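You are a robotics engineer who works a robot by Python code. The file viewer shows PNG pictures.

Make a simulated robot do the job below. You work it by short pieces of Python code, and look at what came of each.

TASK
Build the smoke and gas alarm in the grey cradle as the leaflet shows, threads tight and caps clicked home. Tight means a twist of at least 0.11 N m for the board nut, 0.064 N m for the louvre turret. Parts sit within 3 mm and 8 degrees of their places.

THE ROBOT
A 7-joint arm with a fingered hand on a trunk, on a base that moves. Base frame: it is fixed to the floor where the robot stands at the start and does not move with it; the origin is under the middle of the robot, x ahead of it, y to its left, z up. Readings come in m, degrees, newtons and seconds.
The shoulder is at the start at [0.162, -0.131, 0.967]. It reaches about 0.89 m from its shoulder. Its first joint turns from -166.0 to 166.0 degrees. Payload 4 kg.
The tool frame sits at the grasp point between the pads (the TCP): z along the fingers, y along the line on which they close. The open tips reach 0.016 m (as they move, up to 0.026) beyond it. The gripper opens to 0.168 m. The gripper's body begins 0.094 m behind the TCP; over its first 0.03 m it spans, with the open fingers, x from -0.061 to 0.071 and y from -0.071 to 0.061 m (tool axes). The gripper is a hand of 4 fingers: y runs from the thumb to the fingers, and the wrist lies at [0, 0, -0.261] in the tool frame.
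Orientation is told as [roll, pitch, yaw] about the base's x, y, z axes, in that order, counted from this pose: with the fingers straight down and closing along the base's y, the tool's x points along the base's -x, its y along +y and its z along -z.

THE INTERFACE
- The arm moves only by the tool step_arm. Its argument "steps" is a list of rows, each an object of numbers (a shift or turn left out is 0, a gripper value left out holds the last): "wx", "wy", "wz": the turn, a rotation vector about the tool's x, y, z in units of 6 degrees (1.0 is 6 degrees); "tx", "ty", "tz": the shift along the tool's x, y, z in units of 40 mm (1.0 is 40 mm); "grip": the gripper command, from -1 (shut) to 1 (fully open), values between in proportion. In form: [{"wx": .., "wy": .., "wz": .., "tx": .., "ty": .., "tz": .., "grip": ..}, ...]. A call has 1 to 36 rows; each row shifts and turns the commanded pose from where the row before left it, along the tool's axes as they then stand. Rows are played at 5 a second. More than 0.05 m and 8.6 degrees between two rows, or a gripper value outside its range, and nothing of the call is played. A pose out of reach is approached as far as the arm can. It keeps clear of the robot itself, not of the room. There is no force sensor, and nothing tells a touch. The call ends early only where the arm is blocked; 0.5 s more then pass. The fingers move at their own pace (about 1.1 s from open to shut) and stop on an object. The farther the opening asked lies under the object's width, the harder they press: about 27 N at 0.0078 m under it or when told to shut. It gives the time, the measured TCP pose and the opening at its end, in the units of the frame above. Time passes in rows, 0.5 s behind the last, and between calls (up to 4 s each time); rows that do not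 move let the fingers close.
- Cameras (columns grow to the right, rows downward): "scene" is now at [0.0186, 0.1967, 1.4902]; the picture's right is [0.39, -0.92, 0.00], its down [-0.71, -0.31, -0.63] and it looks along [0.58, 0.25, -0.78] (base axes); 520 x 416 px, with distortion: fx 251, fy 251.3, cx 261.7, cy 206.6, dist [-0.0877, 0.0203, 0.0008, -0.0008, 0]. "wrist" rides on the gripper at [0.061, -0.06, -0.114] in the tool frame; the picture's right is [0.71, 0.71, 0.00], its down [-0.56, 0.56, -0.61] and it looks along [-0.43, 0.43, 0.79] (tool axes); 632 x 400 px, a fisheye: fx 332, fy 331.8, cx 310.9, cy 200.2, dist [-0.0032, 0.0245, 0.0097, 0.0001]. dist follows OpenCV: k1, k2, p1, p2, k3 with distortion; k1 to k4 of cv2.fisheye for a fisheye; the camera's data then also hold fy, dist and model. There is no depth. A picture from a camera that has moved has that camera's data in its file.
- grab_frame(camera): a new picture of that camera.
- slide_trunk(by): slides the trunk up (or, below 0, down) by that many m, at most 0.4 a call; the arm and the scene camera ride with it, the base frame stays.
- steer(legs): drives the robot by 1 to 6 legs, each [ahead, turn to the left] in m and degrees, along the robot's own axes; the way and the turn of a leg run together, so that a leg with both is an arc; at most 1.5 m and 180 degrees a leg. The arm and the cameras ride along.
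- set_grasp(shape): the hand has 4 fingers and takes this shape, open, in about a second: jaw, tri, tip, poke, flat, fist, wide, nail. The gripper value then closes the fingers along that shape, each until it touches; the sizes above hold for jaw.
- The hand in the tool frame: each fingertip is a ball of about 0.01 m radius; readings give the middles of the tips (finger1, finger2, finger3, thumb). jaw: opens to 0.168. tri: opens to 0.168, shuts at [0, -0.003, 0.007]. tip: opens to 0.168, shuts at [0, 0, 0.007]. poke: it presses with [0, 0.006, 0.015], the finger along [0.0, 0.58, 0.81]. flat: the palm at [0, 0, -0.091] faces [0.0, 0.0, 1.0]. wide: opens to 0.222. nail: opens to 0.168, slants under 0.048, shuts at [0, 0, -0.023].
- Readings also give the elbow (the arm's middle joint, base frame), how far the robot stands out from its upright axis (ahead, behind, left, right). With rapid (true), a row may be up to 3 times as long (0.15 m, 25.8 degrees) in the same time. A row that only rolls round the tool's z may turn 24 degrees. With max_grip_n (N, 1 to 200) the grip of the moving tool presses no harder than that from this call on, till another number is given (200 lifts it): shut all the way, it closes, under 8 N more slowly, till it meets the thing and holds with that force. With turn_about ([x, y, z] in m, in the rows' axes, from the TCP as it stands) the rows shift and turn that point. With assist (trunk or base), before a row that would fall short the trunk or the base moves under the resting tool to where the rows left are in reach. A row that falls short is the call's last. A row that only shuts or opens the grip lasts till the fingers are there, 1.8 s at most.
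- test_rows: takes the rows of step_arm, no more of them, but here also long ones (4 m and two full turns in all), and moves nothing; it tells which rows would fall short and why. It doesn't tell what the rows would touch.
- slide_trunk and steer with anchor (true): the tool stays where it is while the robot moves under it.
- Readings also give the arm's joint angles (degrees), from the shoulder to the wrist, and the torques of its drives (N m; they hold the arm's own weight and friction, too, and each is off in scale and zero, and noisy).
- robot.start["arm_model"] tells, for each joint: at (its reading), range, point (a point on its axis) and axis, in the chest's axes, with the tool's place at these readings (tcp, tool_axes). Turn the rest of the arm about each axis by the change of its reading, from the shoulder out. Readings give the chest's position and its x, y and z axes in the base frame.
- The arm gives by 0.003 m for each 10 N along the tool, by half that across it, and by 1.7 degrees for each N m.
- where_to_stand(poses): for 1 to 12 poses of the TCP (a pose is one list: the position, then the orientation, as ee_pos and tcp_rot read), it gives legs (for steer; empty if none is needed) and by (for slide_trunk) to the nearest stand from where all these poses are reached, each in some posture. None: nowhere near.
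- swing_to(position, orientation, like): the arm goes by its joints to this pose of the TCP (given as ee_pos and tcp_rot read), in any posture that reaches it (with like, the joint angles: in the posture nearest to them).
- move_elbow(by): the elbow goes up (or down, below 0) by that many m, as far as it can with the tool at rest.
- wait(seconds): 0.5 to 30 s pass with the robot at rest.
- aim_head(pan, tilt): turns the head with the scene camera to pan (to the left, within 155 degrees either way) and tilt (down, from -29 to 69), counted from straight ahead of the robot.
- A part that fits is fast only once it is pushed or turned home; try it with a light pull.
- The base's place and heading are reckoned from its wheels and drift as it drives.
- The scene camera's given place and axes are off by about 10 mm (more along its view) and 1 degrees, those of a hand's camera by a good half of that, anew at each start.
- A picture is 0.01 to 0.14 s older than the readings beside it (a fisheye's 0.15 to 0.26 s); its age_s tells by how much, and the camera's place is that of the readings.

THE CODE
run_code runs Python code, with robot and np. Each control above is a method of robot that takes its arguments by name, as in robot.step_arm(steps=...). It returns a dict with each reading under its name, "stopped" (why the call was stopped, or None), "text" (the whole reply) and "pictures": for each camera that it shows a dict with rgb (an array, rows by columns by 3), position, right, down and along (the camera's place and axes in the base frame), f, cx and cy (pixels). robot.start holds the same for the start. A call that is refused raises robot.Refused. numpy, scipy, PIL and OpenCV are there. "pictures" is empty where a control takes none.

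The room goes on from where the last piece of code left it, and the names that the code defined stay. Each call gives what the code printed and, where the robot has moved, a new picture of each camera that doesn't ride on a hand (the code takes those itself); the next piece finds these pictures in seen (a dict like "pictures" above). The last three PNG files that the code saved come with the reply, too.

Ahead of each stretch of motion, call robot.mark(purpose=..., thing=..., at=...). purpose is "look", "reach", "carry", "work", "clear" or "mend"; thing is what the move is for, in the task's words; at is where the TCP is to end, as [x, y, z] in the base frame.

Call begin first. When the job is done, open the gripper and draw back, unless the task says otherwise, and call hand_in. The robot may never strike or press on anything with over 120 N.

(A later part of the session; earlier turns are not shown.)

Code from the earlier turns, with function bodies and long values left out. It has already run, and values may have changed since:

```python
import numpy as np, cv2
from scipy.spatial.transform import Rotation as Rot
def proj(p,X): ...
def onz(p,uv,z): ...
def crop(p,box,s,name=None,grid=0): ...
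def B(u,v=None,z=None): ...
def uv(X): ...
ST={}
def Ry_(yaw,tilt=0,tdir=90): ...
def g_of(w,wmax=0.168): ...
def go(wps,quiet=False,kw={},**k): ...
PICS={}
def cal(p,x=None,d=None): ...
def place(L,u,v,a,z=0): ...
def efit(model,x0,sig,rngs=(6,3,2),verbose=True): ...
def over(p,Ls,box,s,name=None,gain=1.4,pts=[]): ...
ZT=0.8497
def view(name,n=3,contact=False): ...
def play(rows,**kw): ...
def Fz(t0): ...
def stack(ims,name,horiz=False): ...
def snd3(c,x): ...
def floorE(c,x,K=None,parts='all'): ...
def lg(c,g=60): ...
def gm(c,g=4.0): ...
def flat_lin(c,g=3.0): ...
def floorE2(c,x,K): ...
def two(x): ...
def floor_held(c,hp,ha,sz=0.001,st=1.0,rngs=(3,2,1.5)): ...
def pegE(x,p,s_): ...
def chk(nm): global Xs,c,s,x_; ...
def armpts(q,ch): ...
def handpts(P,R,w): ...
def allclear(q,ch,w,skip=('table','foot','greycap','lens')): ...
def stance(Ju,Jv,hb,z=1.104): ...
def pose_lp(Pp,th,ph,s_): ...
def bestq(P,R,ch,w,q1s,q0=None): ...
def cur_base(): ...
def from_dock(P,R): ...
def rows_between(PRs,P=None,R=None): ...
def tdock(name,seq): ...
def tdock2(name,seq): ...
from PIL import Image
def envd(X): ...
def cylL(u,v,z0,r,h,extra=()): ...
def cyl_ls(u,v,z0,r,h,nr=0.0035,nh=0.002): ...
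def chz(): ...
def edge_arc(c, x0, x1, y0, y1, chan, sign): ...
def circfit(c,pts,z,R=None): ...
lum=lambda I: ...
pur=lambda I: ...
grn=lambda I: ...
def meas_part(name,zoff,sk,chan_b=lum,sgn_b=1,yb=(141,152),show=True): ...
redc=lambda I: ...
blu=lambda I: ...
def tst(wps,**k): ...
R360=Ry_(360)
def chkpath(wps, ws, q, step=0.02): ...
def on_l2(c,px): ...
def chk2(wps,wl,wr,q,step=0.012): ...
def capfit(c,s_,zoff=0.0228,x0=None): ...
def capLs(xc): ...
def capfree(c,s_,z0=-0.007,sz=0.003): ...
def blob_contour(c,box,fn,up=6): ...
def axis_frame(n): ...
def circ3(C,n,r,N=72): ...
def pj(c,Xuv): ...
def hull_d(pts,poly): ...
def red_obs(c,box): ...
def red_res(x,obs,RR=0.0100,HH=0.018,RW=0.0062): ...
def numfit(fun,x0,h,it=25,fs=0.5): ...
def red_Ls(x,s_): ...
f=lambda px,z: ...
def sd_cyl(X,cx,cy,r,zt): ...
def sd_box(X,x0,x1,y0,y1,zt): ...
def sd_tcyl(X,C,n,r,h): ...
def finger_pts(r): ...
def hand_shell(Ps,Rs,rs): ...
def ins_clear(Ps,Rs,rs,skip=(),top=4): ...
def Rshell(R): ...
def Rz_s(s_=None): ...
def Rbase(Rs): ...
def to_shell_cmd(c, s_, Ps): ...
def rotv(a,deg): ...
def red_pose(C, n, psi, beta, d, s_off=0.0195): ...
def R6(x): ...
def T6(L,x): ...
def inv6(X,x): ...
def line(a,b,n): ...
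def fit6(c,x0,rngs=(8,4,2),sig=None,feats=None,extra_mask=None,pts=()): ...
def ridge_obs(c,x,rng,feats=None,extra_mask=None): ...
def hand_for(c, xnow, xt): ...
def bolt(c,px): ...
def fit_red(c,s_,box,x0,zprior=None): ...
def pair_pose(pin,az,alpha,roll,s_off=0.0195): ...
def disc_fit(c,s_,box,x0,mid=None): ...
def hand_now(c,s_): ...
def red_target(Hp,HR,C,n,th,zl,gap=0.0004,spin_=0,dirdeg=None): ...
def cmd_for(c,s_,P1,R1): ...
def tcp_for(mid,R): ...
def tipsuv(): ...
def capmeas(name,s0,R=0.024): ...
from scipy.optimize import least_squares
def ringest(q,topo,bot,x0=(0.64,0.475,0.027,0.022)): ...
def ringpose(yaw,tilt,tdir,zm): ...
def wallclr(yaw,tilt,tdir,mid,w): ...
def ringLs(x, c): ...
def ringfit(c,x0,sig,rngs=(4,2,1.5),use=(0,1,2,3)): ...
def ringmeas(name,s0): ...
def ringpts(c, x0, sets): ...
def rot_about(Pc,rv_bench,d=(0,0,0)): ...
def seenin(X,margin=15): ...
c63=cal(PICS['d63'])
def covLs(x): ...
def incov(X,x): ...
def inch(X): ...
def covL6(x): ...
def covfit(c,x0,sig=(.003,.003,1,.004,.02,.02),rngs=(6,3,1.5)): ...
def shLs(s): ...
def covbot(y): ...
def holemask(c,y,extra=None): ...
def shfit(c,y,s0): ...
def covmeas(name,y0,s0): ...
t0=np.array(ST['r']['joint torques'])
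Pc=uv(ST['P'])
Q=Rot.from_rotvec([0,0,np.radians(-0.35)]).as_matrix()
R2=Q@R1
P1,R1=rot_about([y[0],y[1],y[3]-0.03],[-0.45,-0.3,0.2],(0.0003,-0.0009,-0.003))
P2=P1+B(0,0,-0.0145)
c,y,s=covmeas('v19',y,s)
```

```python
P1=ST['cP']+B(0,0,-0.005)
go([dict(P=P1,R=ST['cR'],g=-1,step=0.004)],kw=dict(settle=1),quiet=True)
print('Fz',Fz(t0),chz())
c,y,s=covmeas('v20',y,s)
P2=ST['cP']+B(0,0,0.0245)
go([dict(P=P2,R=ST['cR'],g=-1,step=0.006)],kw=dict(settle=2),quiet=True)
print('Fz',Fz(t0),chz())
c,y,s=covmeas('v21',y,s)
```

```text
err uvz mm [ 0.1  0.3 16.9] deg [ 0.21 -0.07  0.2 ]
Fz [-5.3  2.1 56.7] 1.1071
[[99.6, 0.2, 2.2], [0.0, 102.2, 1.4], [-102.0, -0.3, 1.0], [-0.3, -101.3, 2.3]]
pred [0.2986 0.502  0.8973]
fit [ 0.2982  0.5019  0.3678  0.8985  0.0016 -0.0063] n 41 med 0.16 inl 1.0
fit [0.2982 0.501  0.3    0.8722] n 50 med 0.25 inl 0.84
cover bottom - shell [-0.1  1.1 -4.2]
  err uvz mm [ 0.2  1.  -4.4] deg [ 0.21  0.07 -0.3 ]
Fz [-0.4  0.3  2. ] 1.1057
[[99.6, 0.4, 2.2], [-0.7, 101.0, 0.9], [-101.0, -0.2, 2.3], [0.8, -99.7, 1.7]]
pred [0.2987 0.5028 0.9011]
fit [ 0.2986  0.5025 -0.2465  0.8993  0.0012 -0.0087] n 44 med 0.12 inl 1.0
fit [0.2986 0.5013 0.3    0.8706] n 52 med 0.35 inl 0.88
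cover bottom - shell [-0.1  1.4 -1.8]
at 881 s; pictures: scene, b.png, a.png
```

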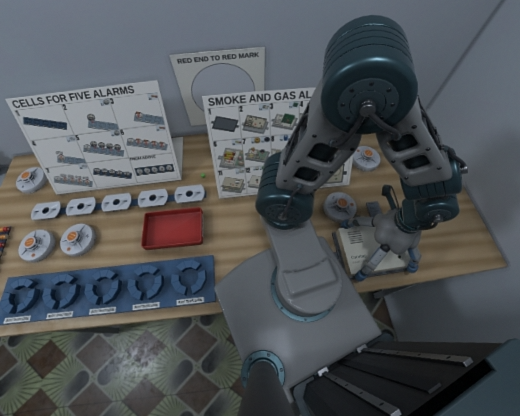

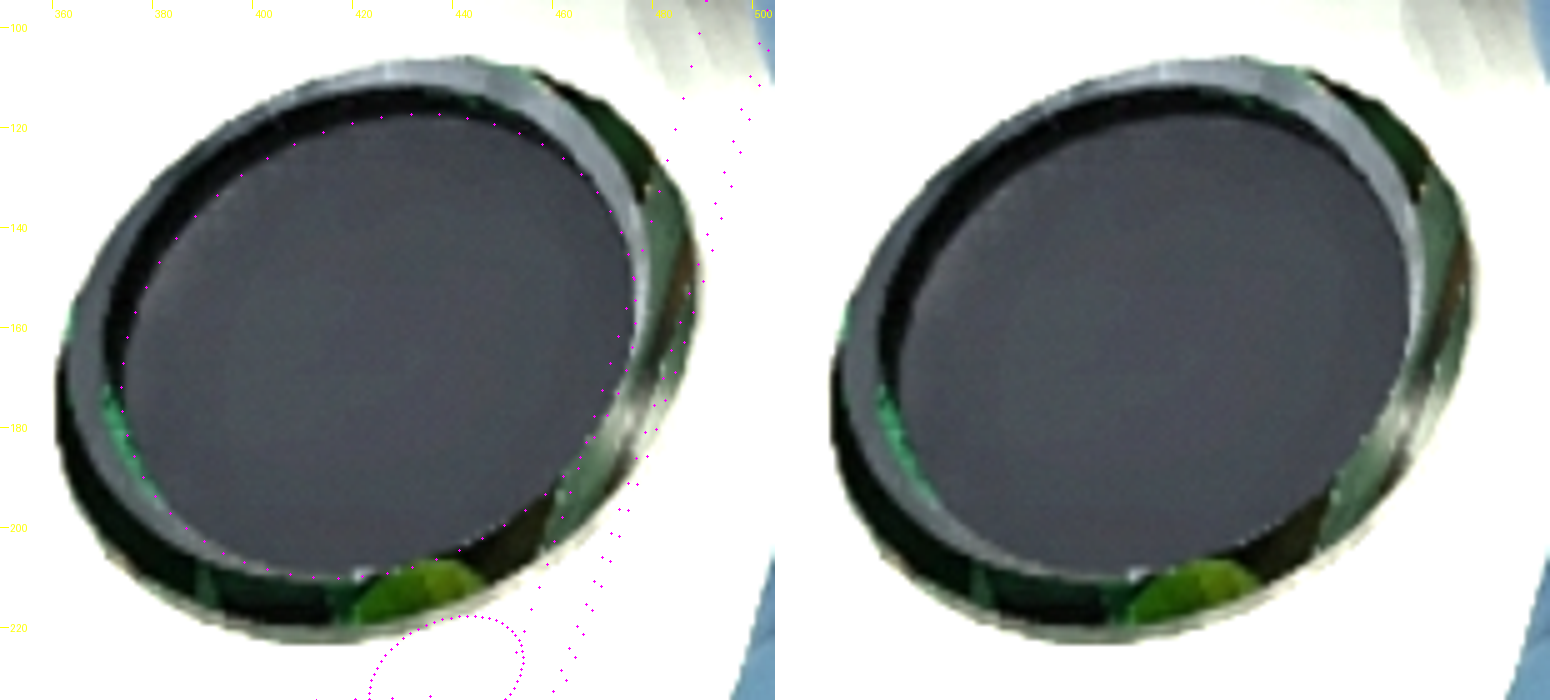

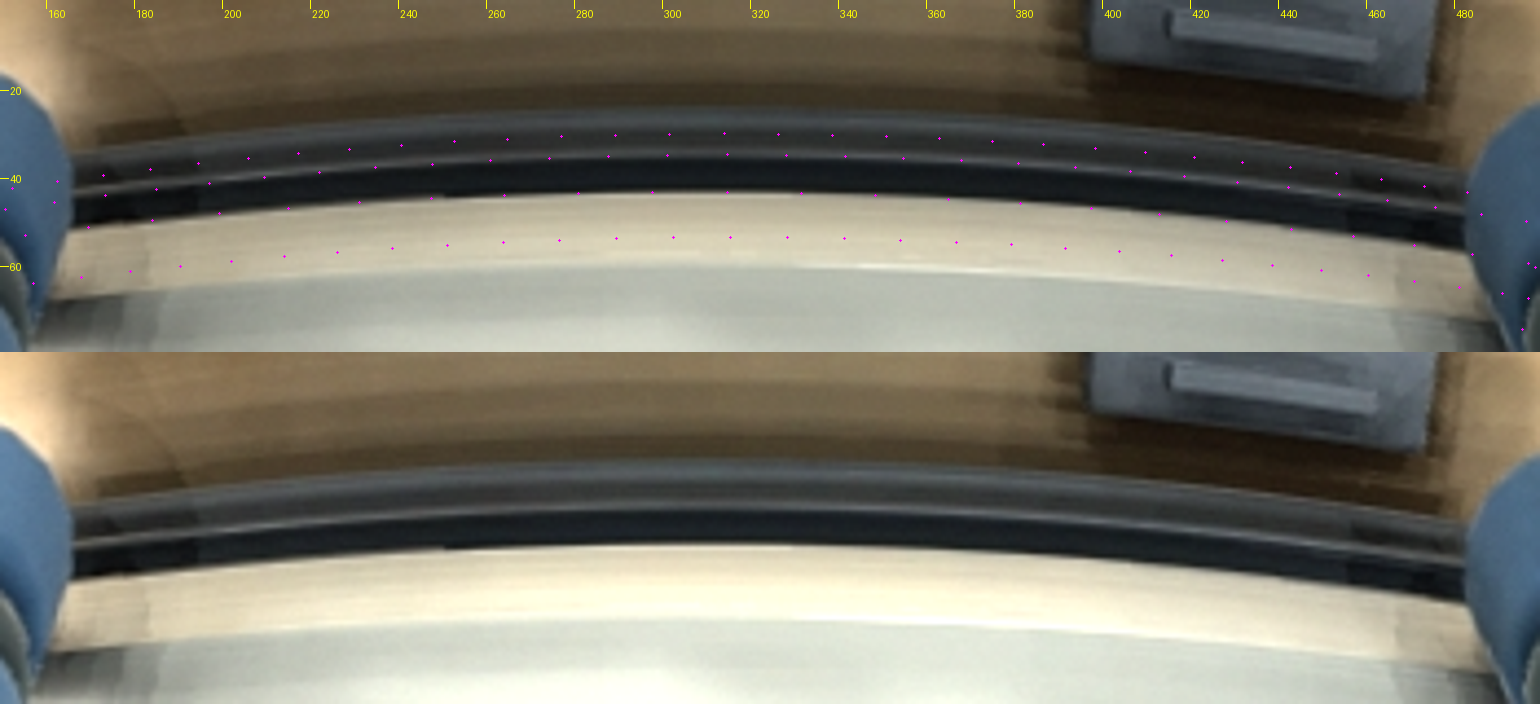

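```python
P1=ST['cP']+B(0,-0.0004,-0.0075)
robot.mark(purpose='carry',thing='cover',at=[float(v) for v in P1])
go([dict(P=P1,R=Rot.from_rotvec([0,0,np.radians(0.25)]).as_matrix()@ST['cR'],g=-1,step=0.003)],kw=dict(settle=1,max_grip_n=6),quiet=True)
print('Fz',Fz(t0),chz())
robot.mark(purpose='clear',thing='cover',at=[float(v) for v in P1])
r=play([dict(grip=g_of(w,0.222)) for w in (0.190,0.197,0.206,0.206)]); ST['g']=g_of(0.206,0.222)
c,y,s=covmeas('v22',y,s)
```

```text
err uvz mm [-0.   0.7  0.6] deg [ 0.28 -0.   -0.15]
Fz [-2.1 -1.2 11.9] 1.1069
t 883.9 q7 26.8 P [0.3002 0.5021 0.8876] err [ 0.8  1.3 -2.9] tq [0.16, -0.07, -8.81, -3.81, -0.01, 0.02, -0.02] tips [[112, 0, -6], [0, 113, -6], [-113, -1, -6], [0, -113, -6]]
[[112.2, -0.2, -6.3], [-0.4, 113.1, -5.7], [-113.3, -0.6, -6.3], [-0.3, -112.9, -6.1]]
pred [0.2982 0.5021 0.8936]
fit [0.2987 0.501  0.208  0.8974 0.002  0.0005] n 52 med 0.18 inl 0.96
fit [0.2985 0.5005 0.3    0.8717] n 53 med 0.25 inl 0.89
cover bottom - shell [ 0.2  0.5 -4.7]
at 884 s; pictures: scene, b.png, a.png
```

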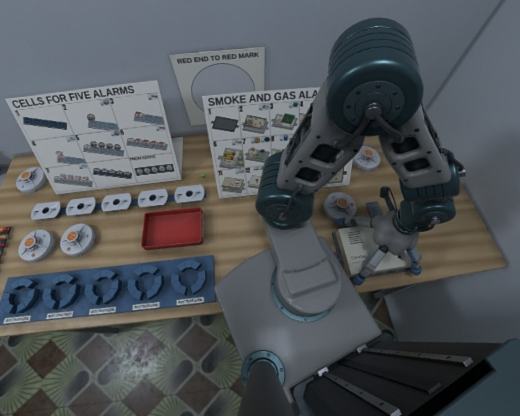

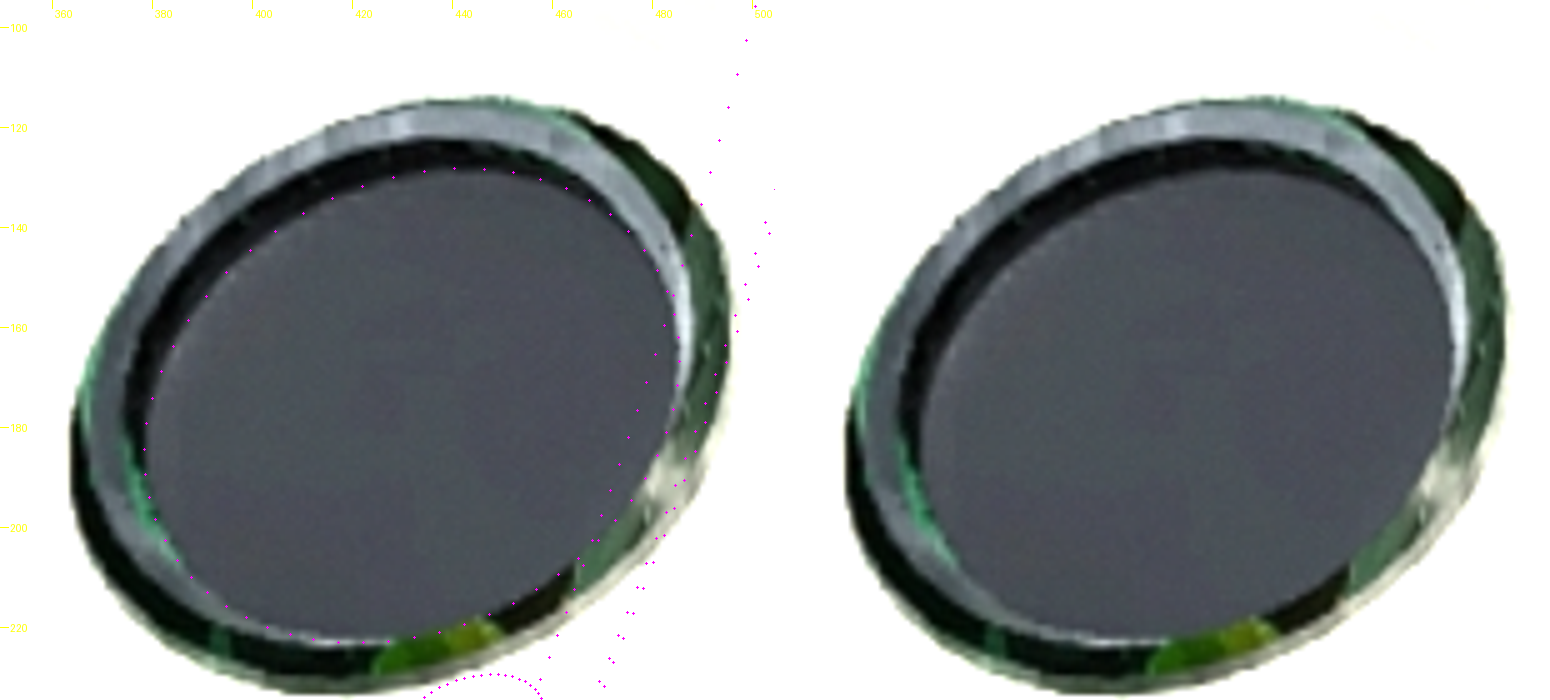

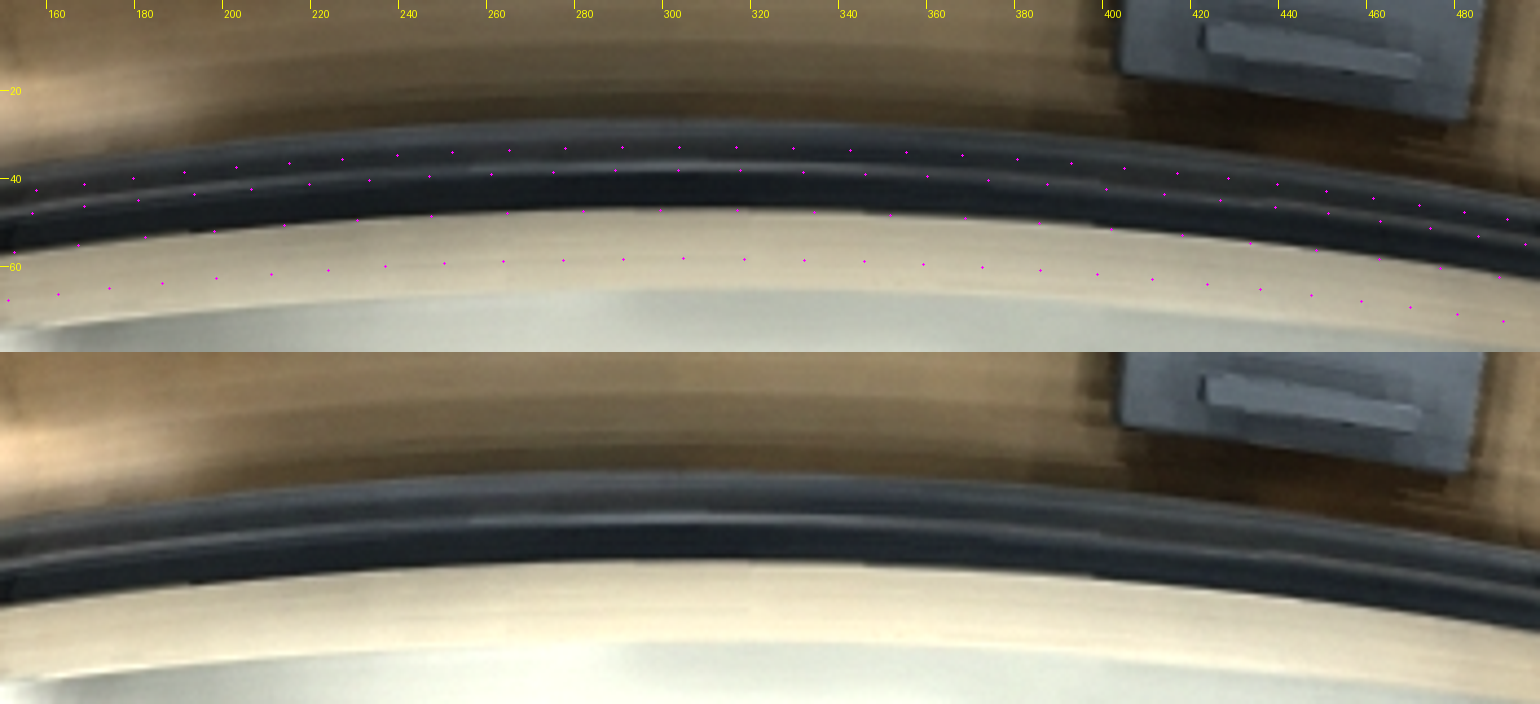

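```python
COV=y.copy()
X=B(0.55,0.887,ZT+0.015)
L=seenin(X,5); print(L[:14])
ims=[]
for k in ['d63','d64','v1','k1','leaf2','v3']:
    if k not in PICS: continue
    q=cal(PICS[k]); px=proj(q,X); d=np.linalg.norm(X-q['position']); hw=int(0.055/d*332)
    print(k,px,uv(q['position']))
    x0_=int(np.clip(px[0]-hw,0,632-2*hw)); y0_=int(np.clip(px[1]-hw,0,400-2*hw))
    ims.append(crop(np.clip(q['rgb']*1.4,0,255),(x0_,y0_,x0_+2*hw,y0_+2*hw),500/(2*hw),grid=20).resize((500,500)))
W=Image.new('RGB',(1500,1000))
for i,im in enumerate(ims): W.paste(im,(500*(i%3),500*(i//3)))
W.save('a.png')
```

```text
[(0.196, 'd63', [330.0, 41.0], 794.0), (0.475, 'board4', [496.0, 386.0], 68.2), (0.477, 'board2', [495.0, 384.0], 55.2), (0.481, 'board5', [492.0, 372.0], 69.7), (0.483, 'd29', [611.0, 299.0], 668.7), (0.483, 'd30', [611.0, 299.0], 670.5), (0.484, 'd28', [612.0, 299.0], 667.8), (0.486, 'board3', [488.0, 363.0], 58.3), (0.486, 'nail1', [488.0, 363.0], 62.0), (0.487, 'd27', [607.0, 296.0], 666.5), (0.495, 'd14', [603.0, 309.0], 639.0), (0.496, 'd16', [602.0, 310.0], 640.8), (0.497, 'd13', [600.0, 304.0], 637.9), (0.497, 'd15', [602.0, 310.0], 639.9)]
d63 [329.5212  40.9643] [0.4858 0.8613 1.0481]
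d64 [277.8764 -20.9674] [0.5384 0.8877 1.0022]
v1 [542.6132 150.8974] [0.4533 0.7111 1.0491]
k1 [267.0909  -5.2176] [0.5352 0.8912 0.9801]
leaf2 [ 38.8882 145.3206] [0.173  0.617  1.1128]
v3 [586.9159 199.2023] [0.4522 0.713  0.9907]
at 884 s; pictures: a.png
```

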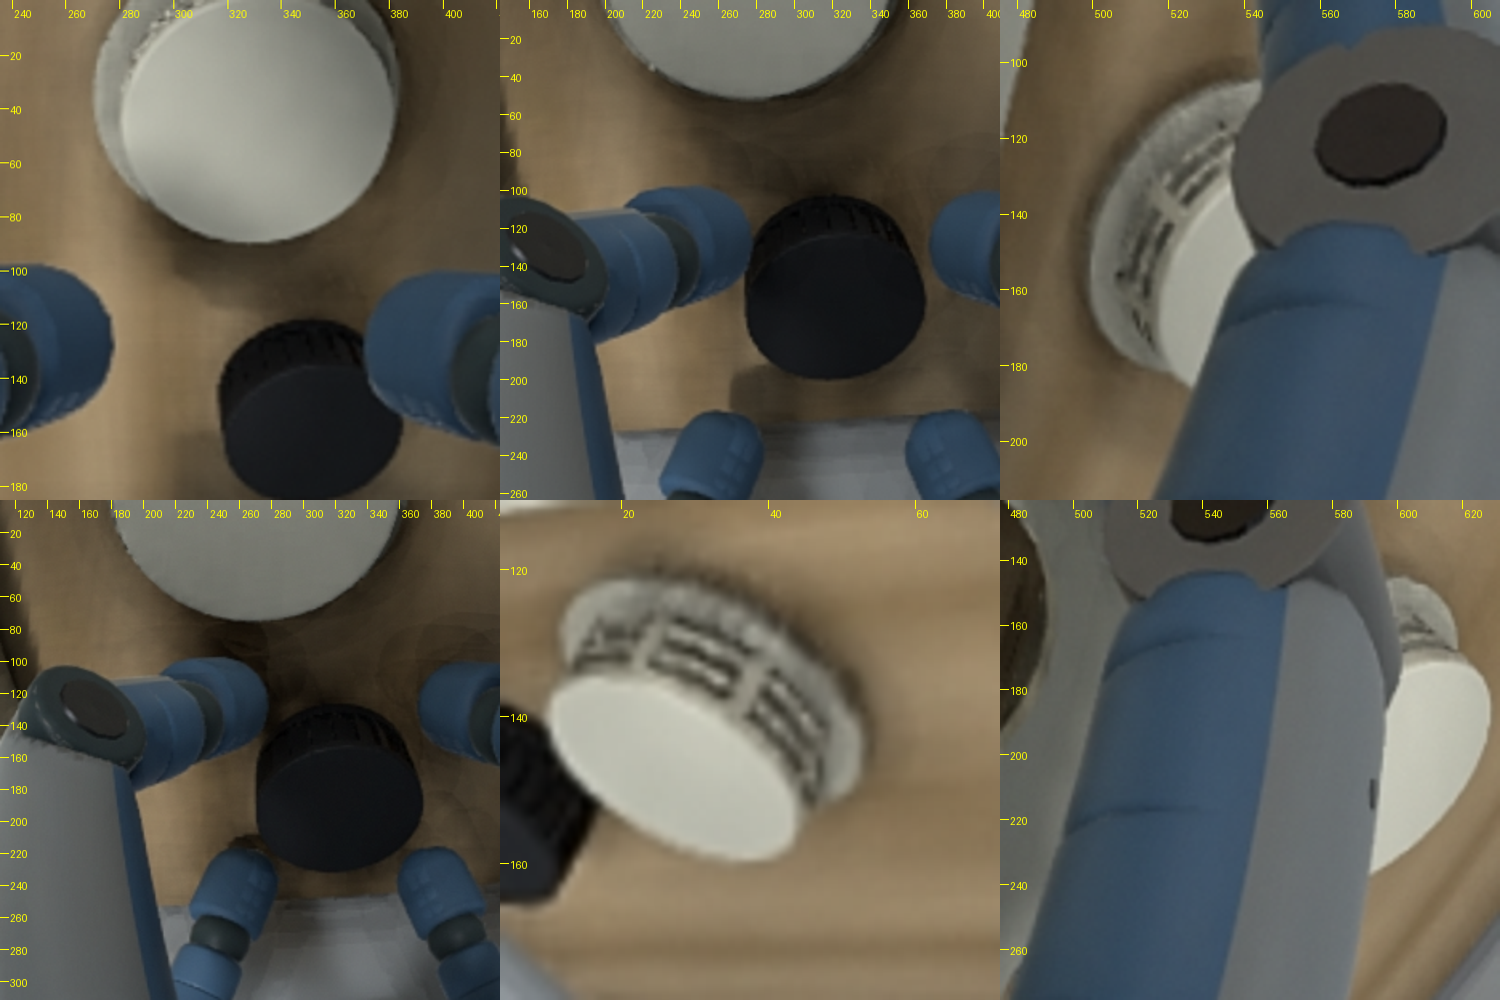

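```python
obs_top={'d63':[(281,45),(292,72),(330,89.5),(365,75),(381.5,40),(372,15),(300,8)],'d64':[(278,51.5),(230,37),(330,33),(207,10)],'k1':[(265,75),(215,58),(320,58),(186,20),(358,15)],'v1':[(517.5,165),(522,150),(533,135),(520,180)],'v3':[(628,185),(622,207),(605,228),(610,171.5)]}
obs_fl={'d63':[(270.3,35),(274,55),(276,10),(285,69),(383.5,28)],'v1':[(499.5,155),(505,132),(520,113),(538,105),(505,173)],'v3':[(600,145),(612,150),(618,162)]}
def turres(x):
    out=[]
    for O,(r_,h_) in ((obs_top,x[2:4]),(obs_fl,x[4:6])):
        for k,px in O.items():
            A=uv(onz(cal(PICS[k]),np.array(px,float),ZT+h_)); out.append((np.hypot(A[:,0]-x[0],A[:,1]-x[1])-r_)*1000)
    return np.concatenate(out)
r=least_squares(turres,[0.55,0.887,0.03,0.028,0.037,0.008],loss='soft_l1',x_scale=0.001); print(np.round(r.x,4),np.round(r.fun,1))
xt=r.x
```

```text
[0.55   0.8872 0.0278 0.0239 0.0342 0.0052] [-0.1 -0.8 -0.2 -0.8  0.   0.1  0.2  0.4  0.6  0.6  0.7 -1.6 -1.9 -1.3
 -1.5  1.1  0.6  0.5  0.3  0.9 -0.7  0.3  1.5 -0.9 -0.2  0.2  0.2 -0.3
 -0.  -0.3  0.3  0.8 -0.3  0.1 -0.7 -0.2  0.5]
at 884 s; pictures: none, as the robot has not moved
```

```python
def gw(w): return g_of(w,0.222 if ST['r']['shape']=='wide' else 0.168)
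Ph=B(0.55,0.887,0.918)
wps=[dict(P=ST['cP']+B(0,0,0.045),R=ST['cR'],g=ST['g'],step=0.022),dict(P=B(0.42,0.66,0.975),R=Ry_(265),g=gw(0.10),astep=8.2),dict(P=B(0.535,0.86,0.955),R=R360,g=gw(0.078),astep=8.2),dict(P=Ph,R=R360,g=gw(0.078),step=0.025)]
tst(wps)
robot.mark(purpose='reach',thing='louvre turret',at=[float(v) for v in Ph])
go(wps,kw=dict(settle=2,max_grip_n=200))
c=view('t1'); print(np.round(c['tips']*1000,1).tolist())
crop(np.clip(c['rgb']*1.4,0,255),(0,0,632,400),2.2,'a.png',grid=20)
```

```text
t 890.2 uvz [0.5503 0.8897 0.9168] rot [0.3, 0.1, -0.2] w 0.0783 wide stop None
  q [38.6, 32.8, 56.5, 49.0, -1.5, 74.6, -96.7] tq [-0.1, 0.38, -19.99, -5.46, -0.03, -0.1, 0.03] chestz 1.1056 base [0.0956 0.3656] 62.7
  err uvz mm [ 0.3  2.7 -1.2] deg [ 0.14  0.28 -0.2 ]
[[48.4, 0.2, 7.1], [-0.4, 48.1, 6.4], [-48.4, 0.1, 6.8], [0.0, -49.3, 7.2]]
at 890 s; pictures: scene, a.png
```

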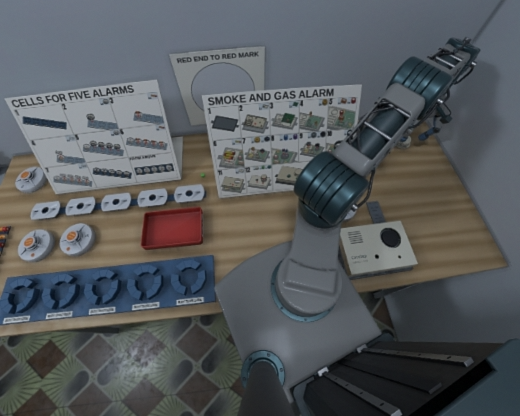

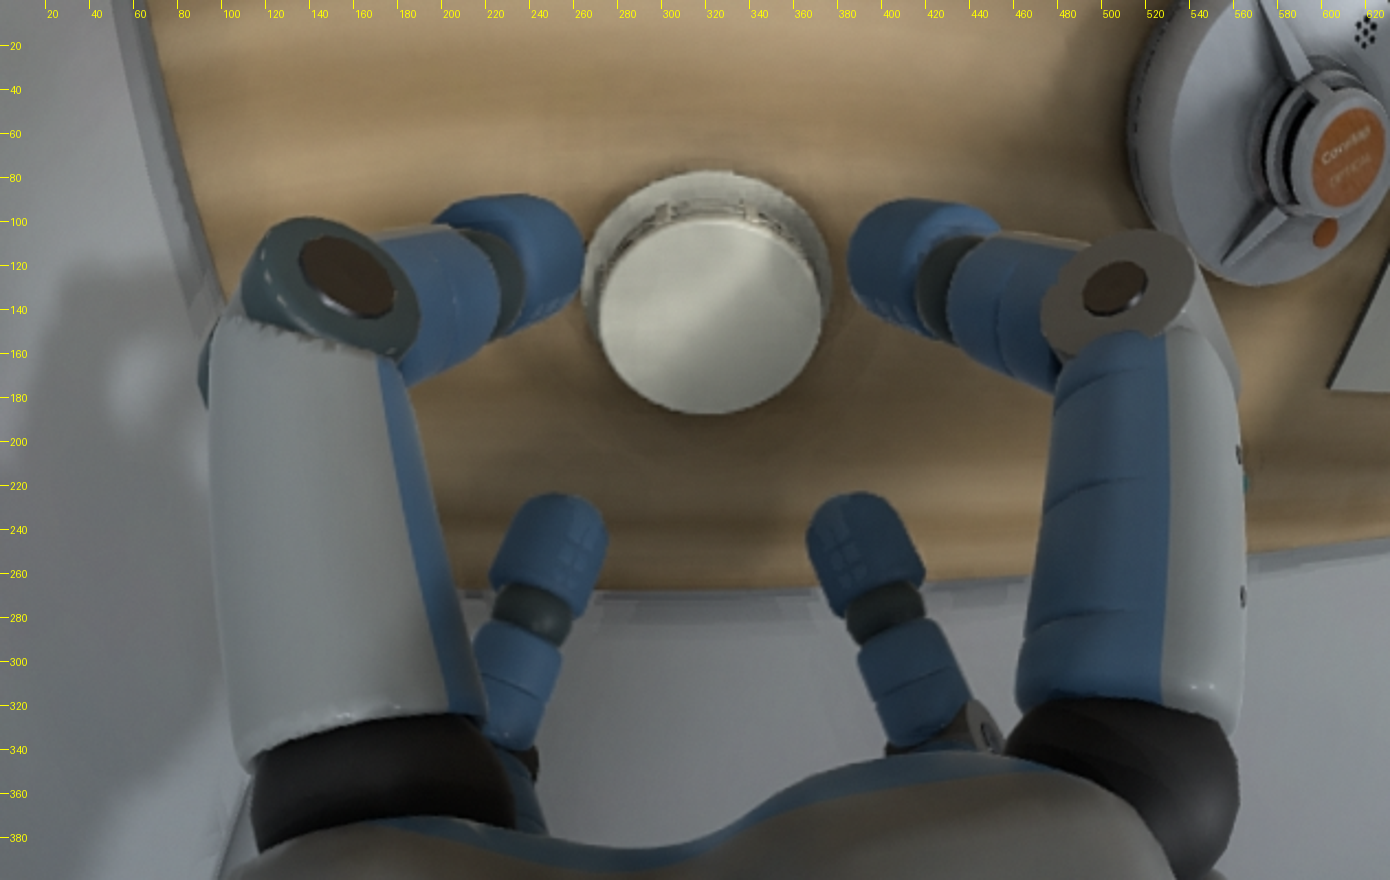

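```python
ct1=c
def turLs(x,c):
    u,v,z0,Rt,ht,Rf,hf,tu,tv=x
    ax=np.array([tu,tv,1.]);ax/=np.linalg.norm(ax);e1=np.cross([0,1,0],ax);e1/=np.linalg.norm(e1);e2=np.cross(ax,e1)
    cp=uv(c['position']);a0=np.degrees(np.arctan2(cp[1]-v,cp[0]-u))
    def C(r,hh,a1,a2,n):
        a=np.radians(np.linspace(a0+a1,a0+a2,n));return np.array([u,v,z0])+hh*ax+r*(np.cos(a)[:,None]*e1+np.sin(a)[:,None]*e2)
    return [C(Rt,ht,-180,175,60),C(Rf,hf,-100,100,36)]
def turfit(c,x0,sig,rngs=(4,2,1.5)): return efit(lambda x:[(c,L,{}) for L in turLs(x,c)],x0,sig,rngs)
x=turfit(c,[0.55,0.887,ZT,0.028,0.024,0.034,0.004,0,0],[.003,.003,0,.002,0,.002,.004,0,0],rngs=(6,3,1.5))
xs=efit(lambda x:[(c,L,{}) for L in turLs(x[:9],c)]+[(c63,L,{}) for L in turLs(np.r_[x[9:11],x[2:9]],c63)],np.r_[x,0.55,0.8872],[.003,.003,0,.002,0.003,.002,.004,0,0,.002,.002],(3,2,1.5))
stack([over(c,turLs(x,c),(250,65,390,200),6,None),crop(np.clip(c['rgb']*1.6,0,255),(250,65,390,200),6)],'a.png',horiz=True)
```

```text
fit [0.5488 0.8861 0.8497 0.028  0.024  0.0341 0.0058 0.     0.    ] n 85 med 0.17 inl 0.98
fit [0.5489 0.8854 0.8497 0.0278 0.0253 0.0338 0.0074 0.     0.     0.5492
 0.8871] n 153 med 0.2 inl 0.97
at 890 s; pictures: a.png
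```

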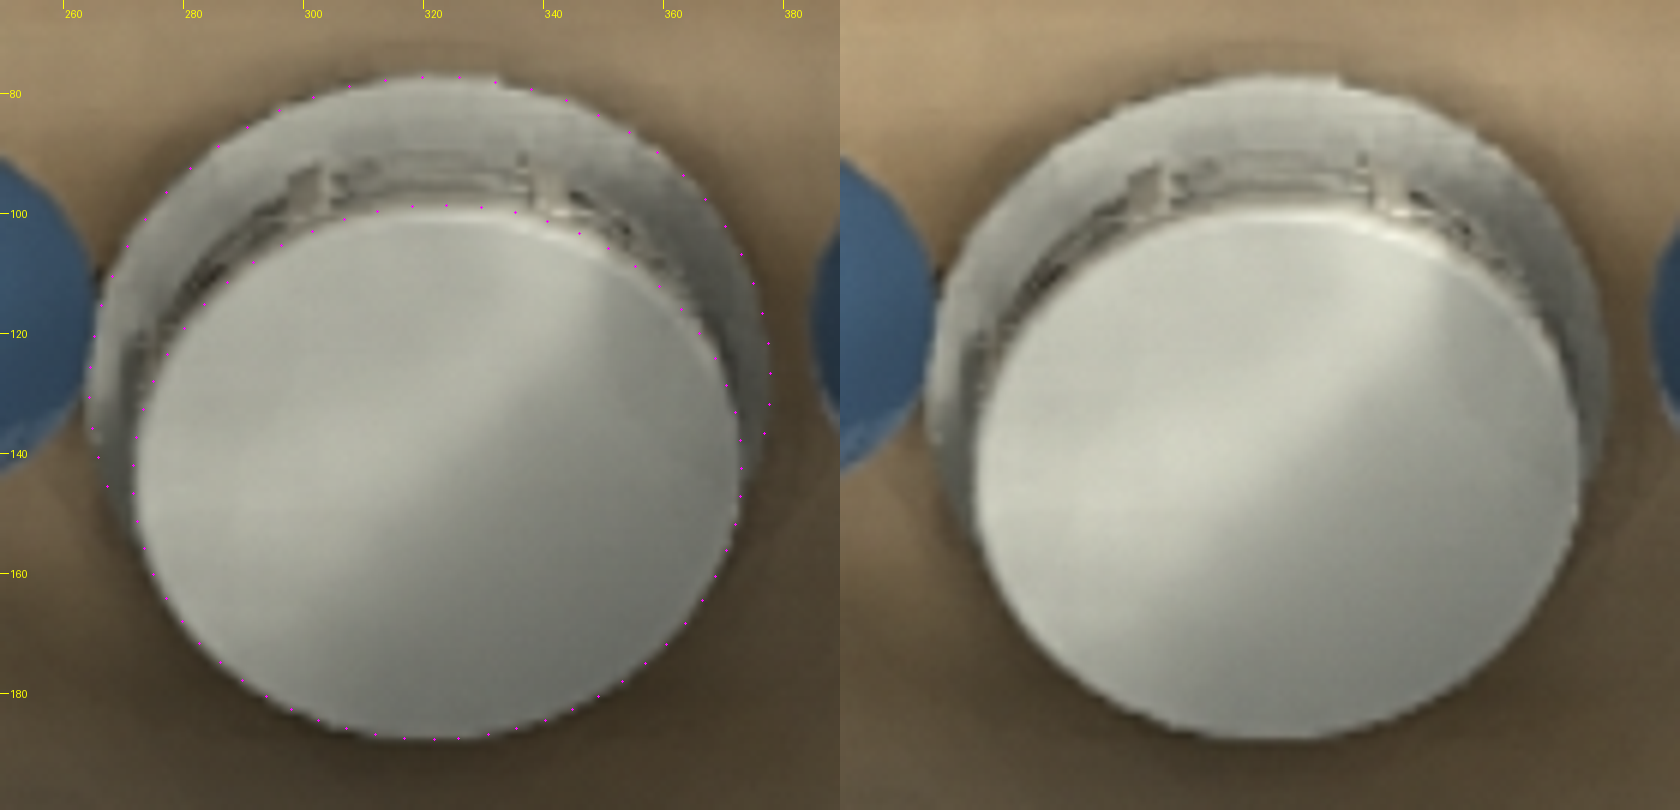

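```python
xt=np.array([0.5488,0.8858,ZT,0.0279,0.0246,0.034,0.0065,0,0])
T=uv(c['tP']+c['tips']@c['tR'].T)
d=np.array([xt[0],xt[1],ZT+0.0222])-T.mean(0);print(d)
P=ST['cP']+B(d); R=Rot.from_rotvec(B(np.radians([-0.15,-0.25,0]))).as_matrix()@ST['cR']
robot.mark(purpose='reach',thing='louvre turret',at=[float(v) for v in P])
go([dict(P=P,R=R,step=0.014)],kw=dict(settle=2),quiet=True)
c=view('t2'); T=uv(c['tP']+c['tips']@c['tR'].T);print(T.mean(0),T[:,2]-ZT)
x=turfit(c,xt,[.003,.003,0,0,0.002,0,.002,0,0],rngs=(6,3,1.5))
stack([over(c,turLs(x,c),(230,85,410,260),4.5,None),crop(np.clip(c['rgb']*1.6,0,255),(230,85,410,260),4.5)],'a.png',horiz=True)
```

```text
[-0.0015 -0.0026 -0.0389]
  err uvz mm [ 1.1  1.3 -3.3] deg [0.43 0.11 0.2 ]
[0.5499 0.8852 0.8693] [0.0191 0.0201 0.0198 0.0192]
fit [0.5502 0.887  0.8497 0.0279 0.0239 0.034  0.0063 0.     0.    ] n 93 med 0.21 inl 0.92
at 892 s; pictures: scene, a.png
```

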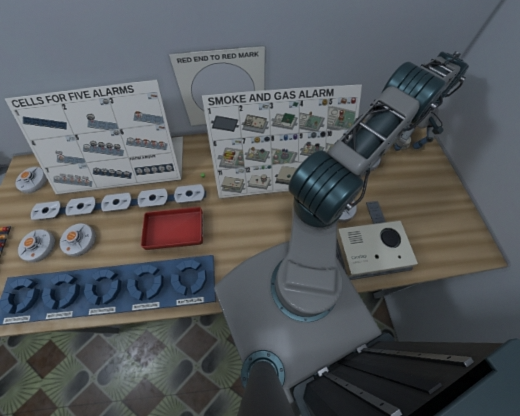

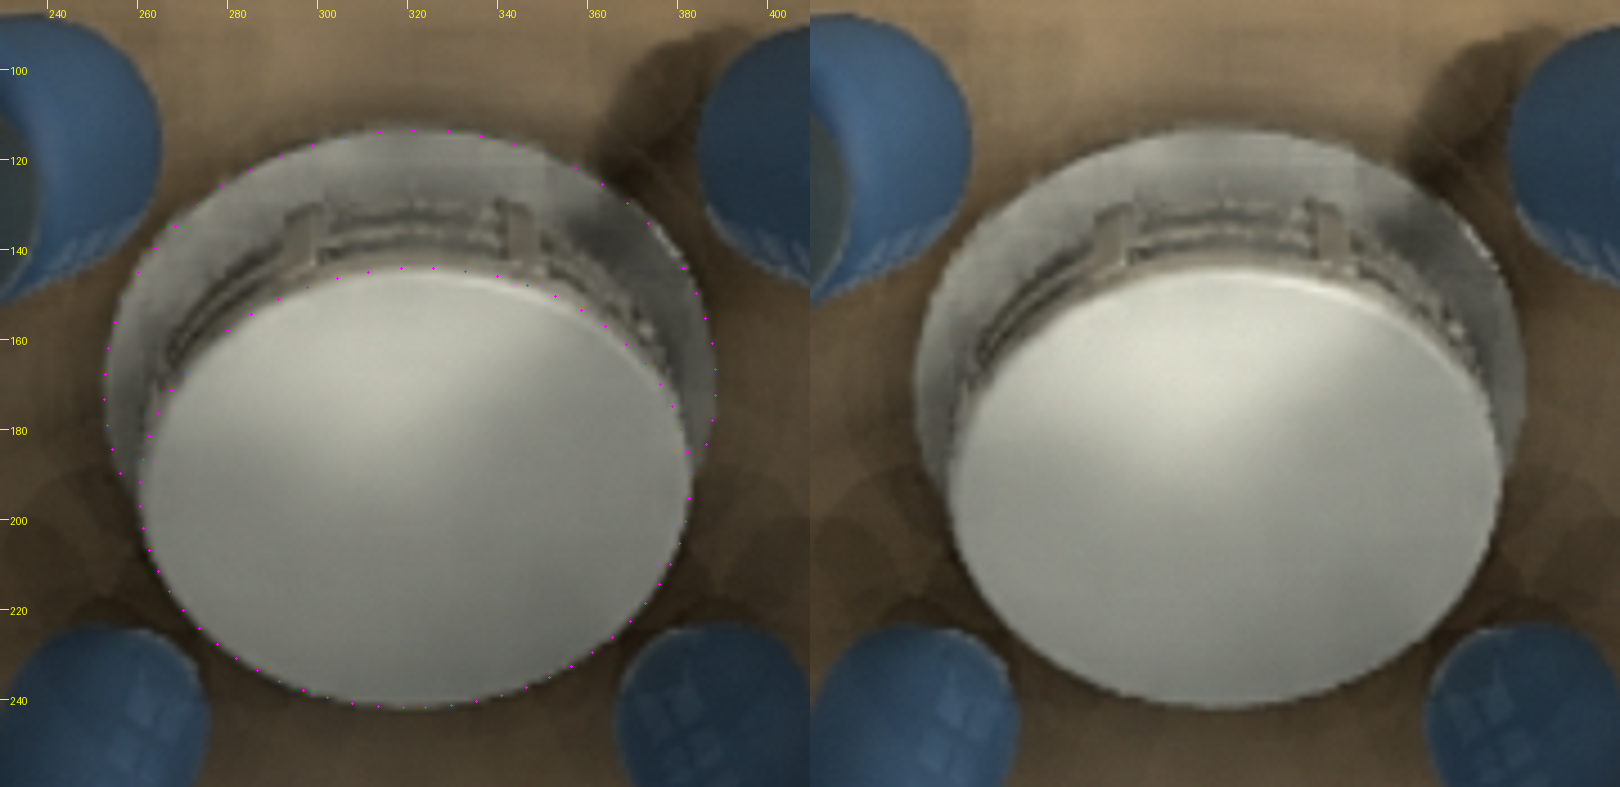

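```python
go([dict(P=ST['cP']+B(0.0002,0.0016,0.0012),R=Rot.from_rotvec(B(np.radians([-0.3,0,0]))).as_matrix()@ST['cR'],g=gw(0.064),step=0.003)],quiet=True,kw=dict(max_grip_n=8))
r=play([dict(grip=-1)]*4,max_grip_n=8); ST['g']=-1
c=view('t3'); T=uv(c['tP']+c['tips']@c['tR'].T);print(T.mean(0),T[:,2]-ZT,np.round(c['tips']*1000,1).tolist())
xt=x.copy()
x=turfit(c,xt,[.003,.003,0.001,0,0,0,0,0.01,0.01],rngs=(6,3,1.5))
tb=c['tR'].T@(B(x[:3])-c['tP']); ta=c['tR'].T@np.array([0,0,1.]); print(tb,ta)
stack([over(c,turLs(x,c),(230,85,410,260),4.5,None),crop(np.clip(c['rgb']*1.6,0,255),(230,85,410,260),4.5)],'a.png',horiz=True)
```

```text
err uvz mm [ 1.6  1.  -2.3] deg [ 0.03  0.11 -0.4 ]
t 895.0 q7 -99.2 P [0.5496 0.8873 0.8784] err [ 0.8  1.3 -1.9] tq [0.2, -0.04, -19.96, -5.81, 0.06, 0.02, -0.01] tips [[35, 0, 6], [0, 36, 6], [-34, 1, 6], [0, -35, 6]]
[0.5488 0.8872 0.8737] [0.0244 0.0233 0.0239 0.0246] [[35.2, 0.4, 5.8], [-0.5, 36.1, 6.5], [-34.5, 0.6, 6.1], [0.1, -34.7, 5.7]]
fit [ 0.5482  0.8871  0.8525  0.0279  0.0239  0.034   0.0063 -0.0011  0.0078] n 43 med 0.22 inl 0.93
[0.0005 0.0011 0.0273] [ 0.003  -0.0069 -1.    ]
at 895 s; pictures: scene, a.png
```

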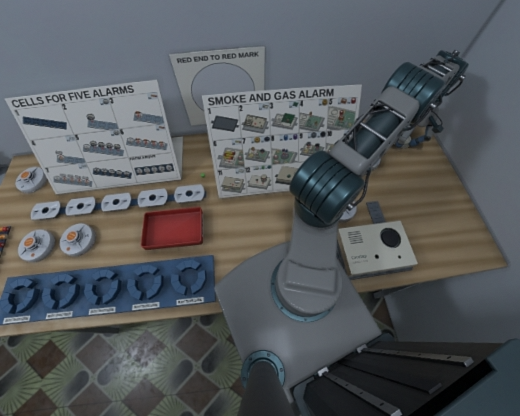

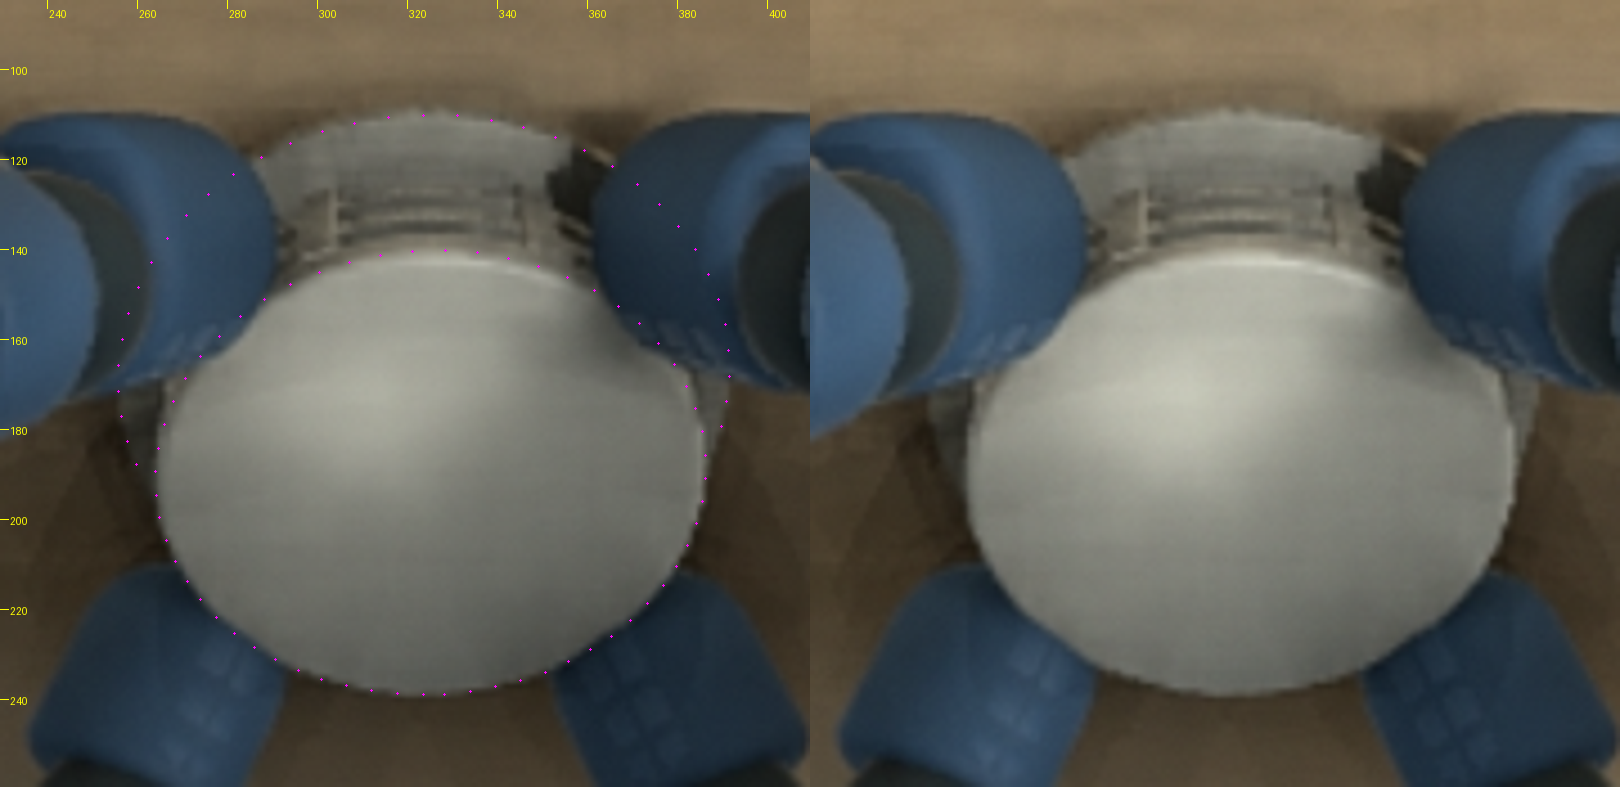

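```python
ct3=c
HOLE=place(np.array([[0.0442,0.0185,0]]),COV[0],COV[1],COV[2],COV[3])[0]; print(HOLE)
Rp=Ry_(378)
Ph=B(HOLE+[0,0,0.012])-Rp@tb
wps=[dict(P=ST['cP']+B(-0.004,-0.006,0.045),R=ST['cR'],g=-1,step=0.025),dict(P=B(0.50,0.79,0.965),R=ST['cR'],g=-1),dict(P=B(0.365,0.55,0.962),R=Rp,g=-1),dict(P=Ph,R=Rp,g=-1,step=0.018)]
tst(wps)
robot.mark(purpose='carry',thing='louvre turret',at=[float(v) for v in Ph])
go(wps,kw=dict(settle=2))
c=view('t4',5); print(np.round(c['tips']*1000,1).tolist())
crop(np.clip(c['rgb']*1.3,0,255),(0,0,632,400),2.4,'a.png',grid=20)
```

```text
[0.3428 0.5196 0.8974]
t 898.7 uvz [0.3438 0.5217 0.935 ] rot [0.3, 0.1, 18.0] w 0.0537 wide stop None
  q [10.3, 109.8, 6.3, 126.0, 0.0, 48.0, -165.1] tq [-0.03, -0.67, -9.64, -5.03, 0.14, -0.03, -0.01] chestz 1.1069 base [0.0956 0.3656] 62.7
  err uvz mm [-0.2  2.1 -1.7] deg [ 0.05  0.31 -0.  ]
[[35.2, 0.4, 5.8], [-0.5, 36.1, 6.5], [-34.5, 0.6, 6.1], [0.1, -34.7, 5.7]]
at 899 s; pictures: scene, a.png
```

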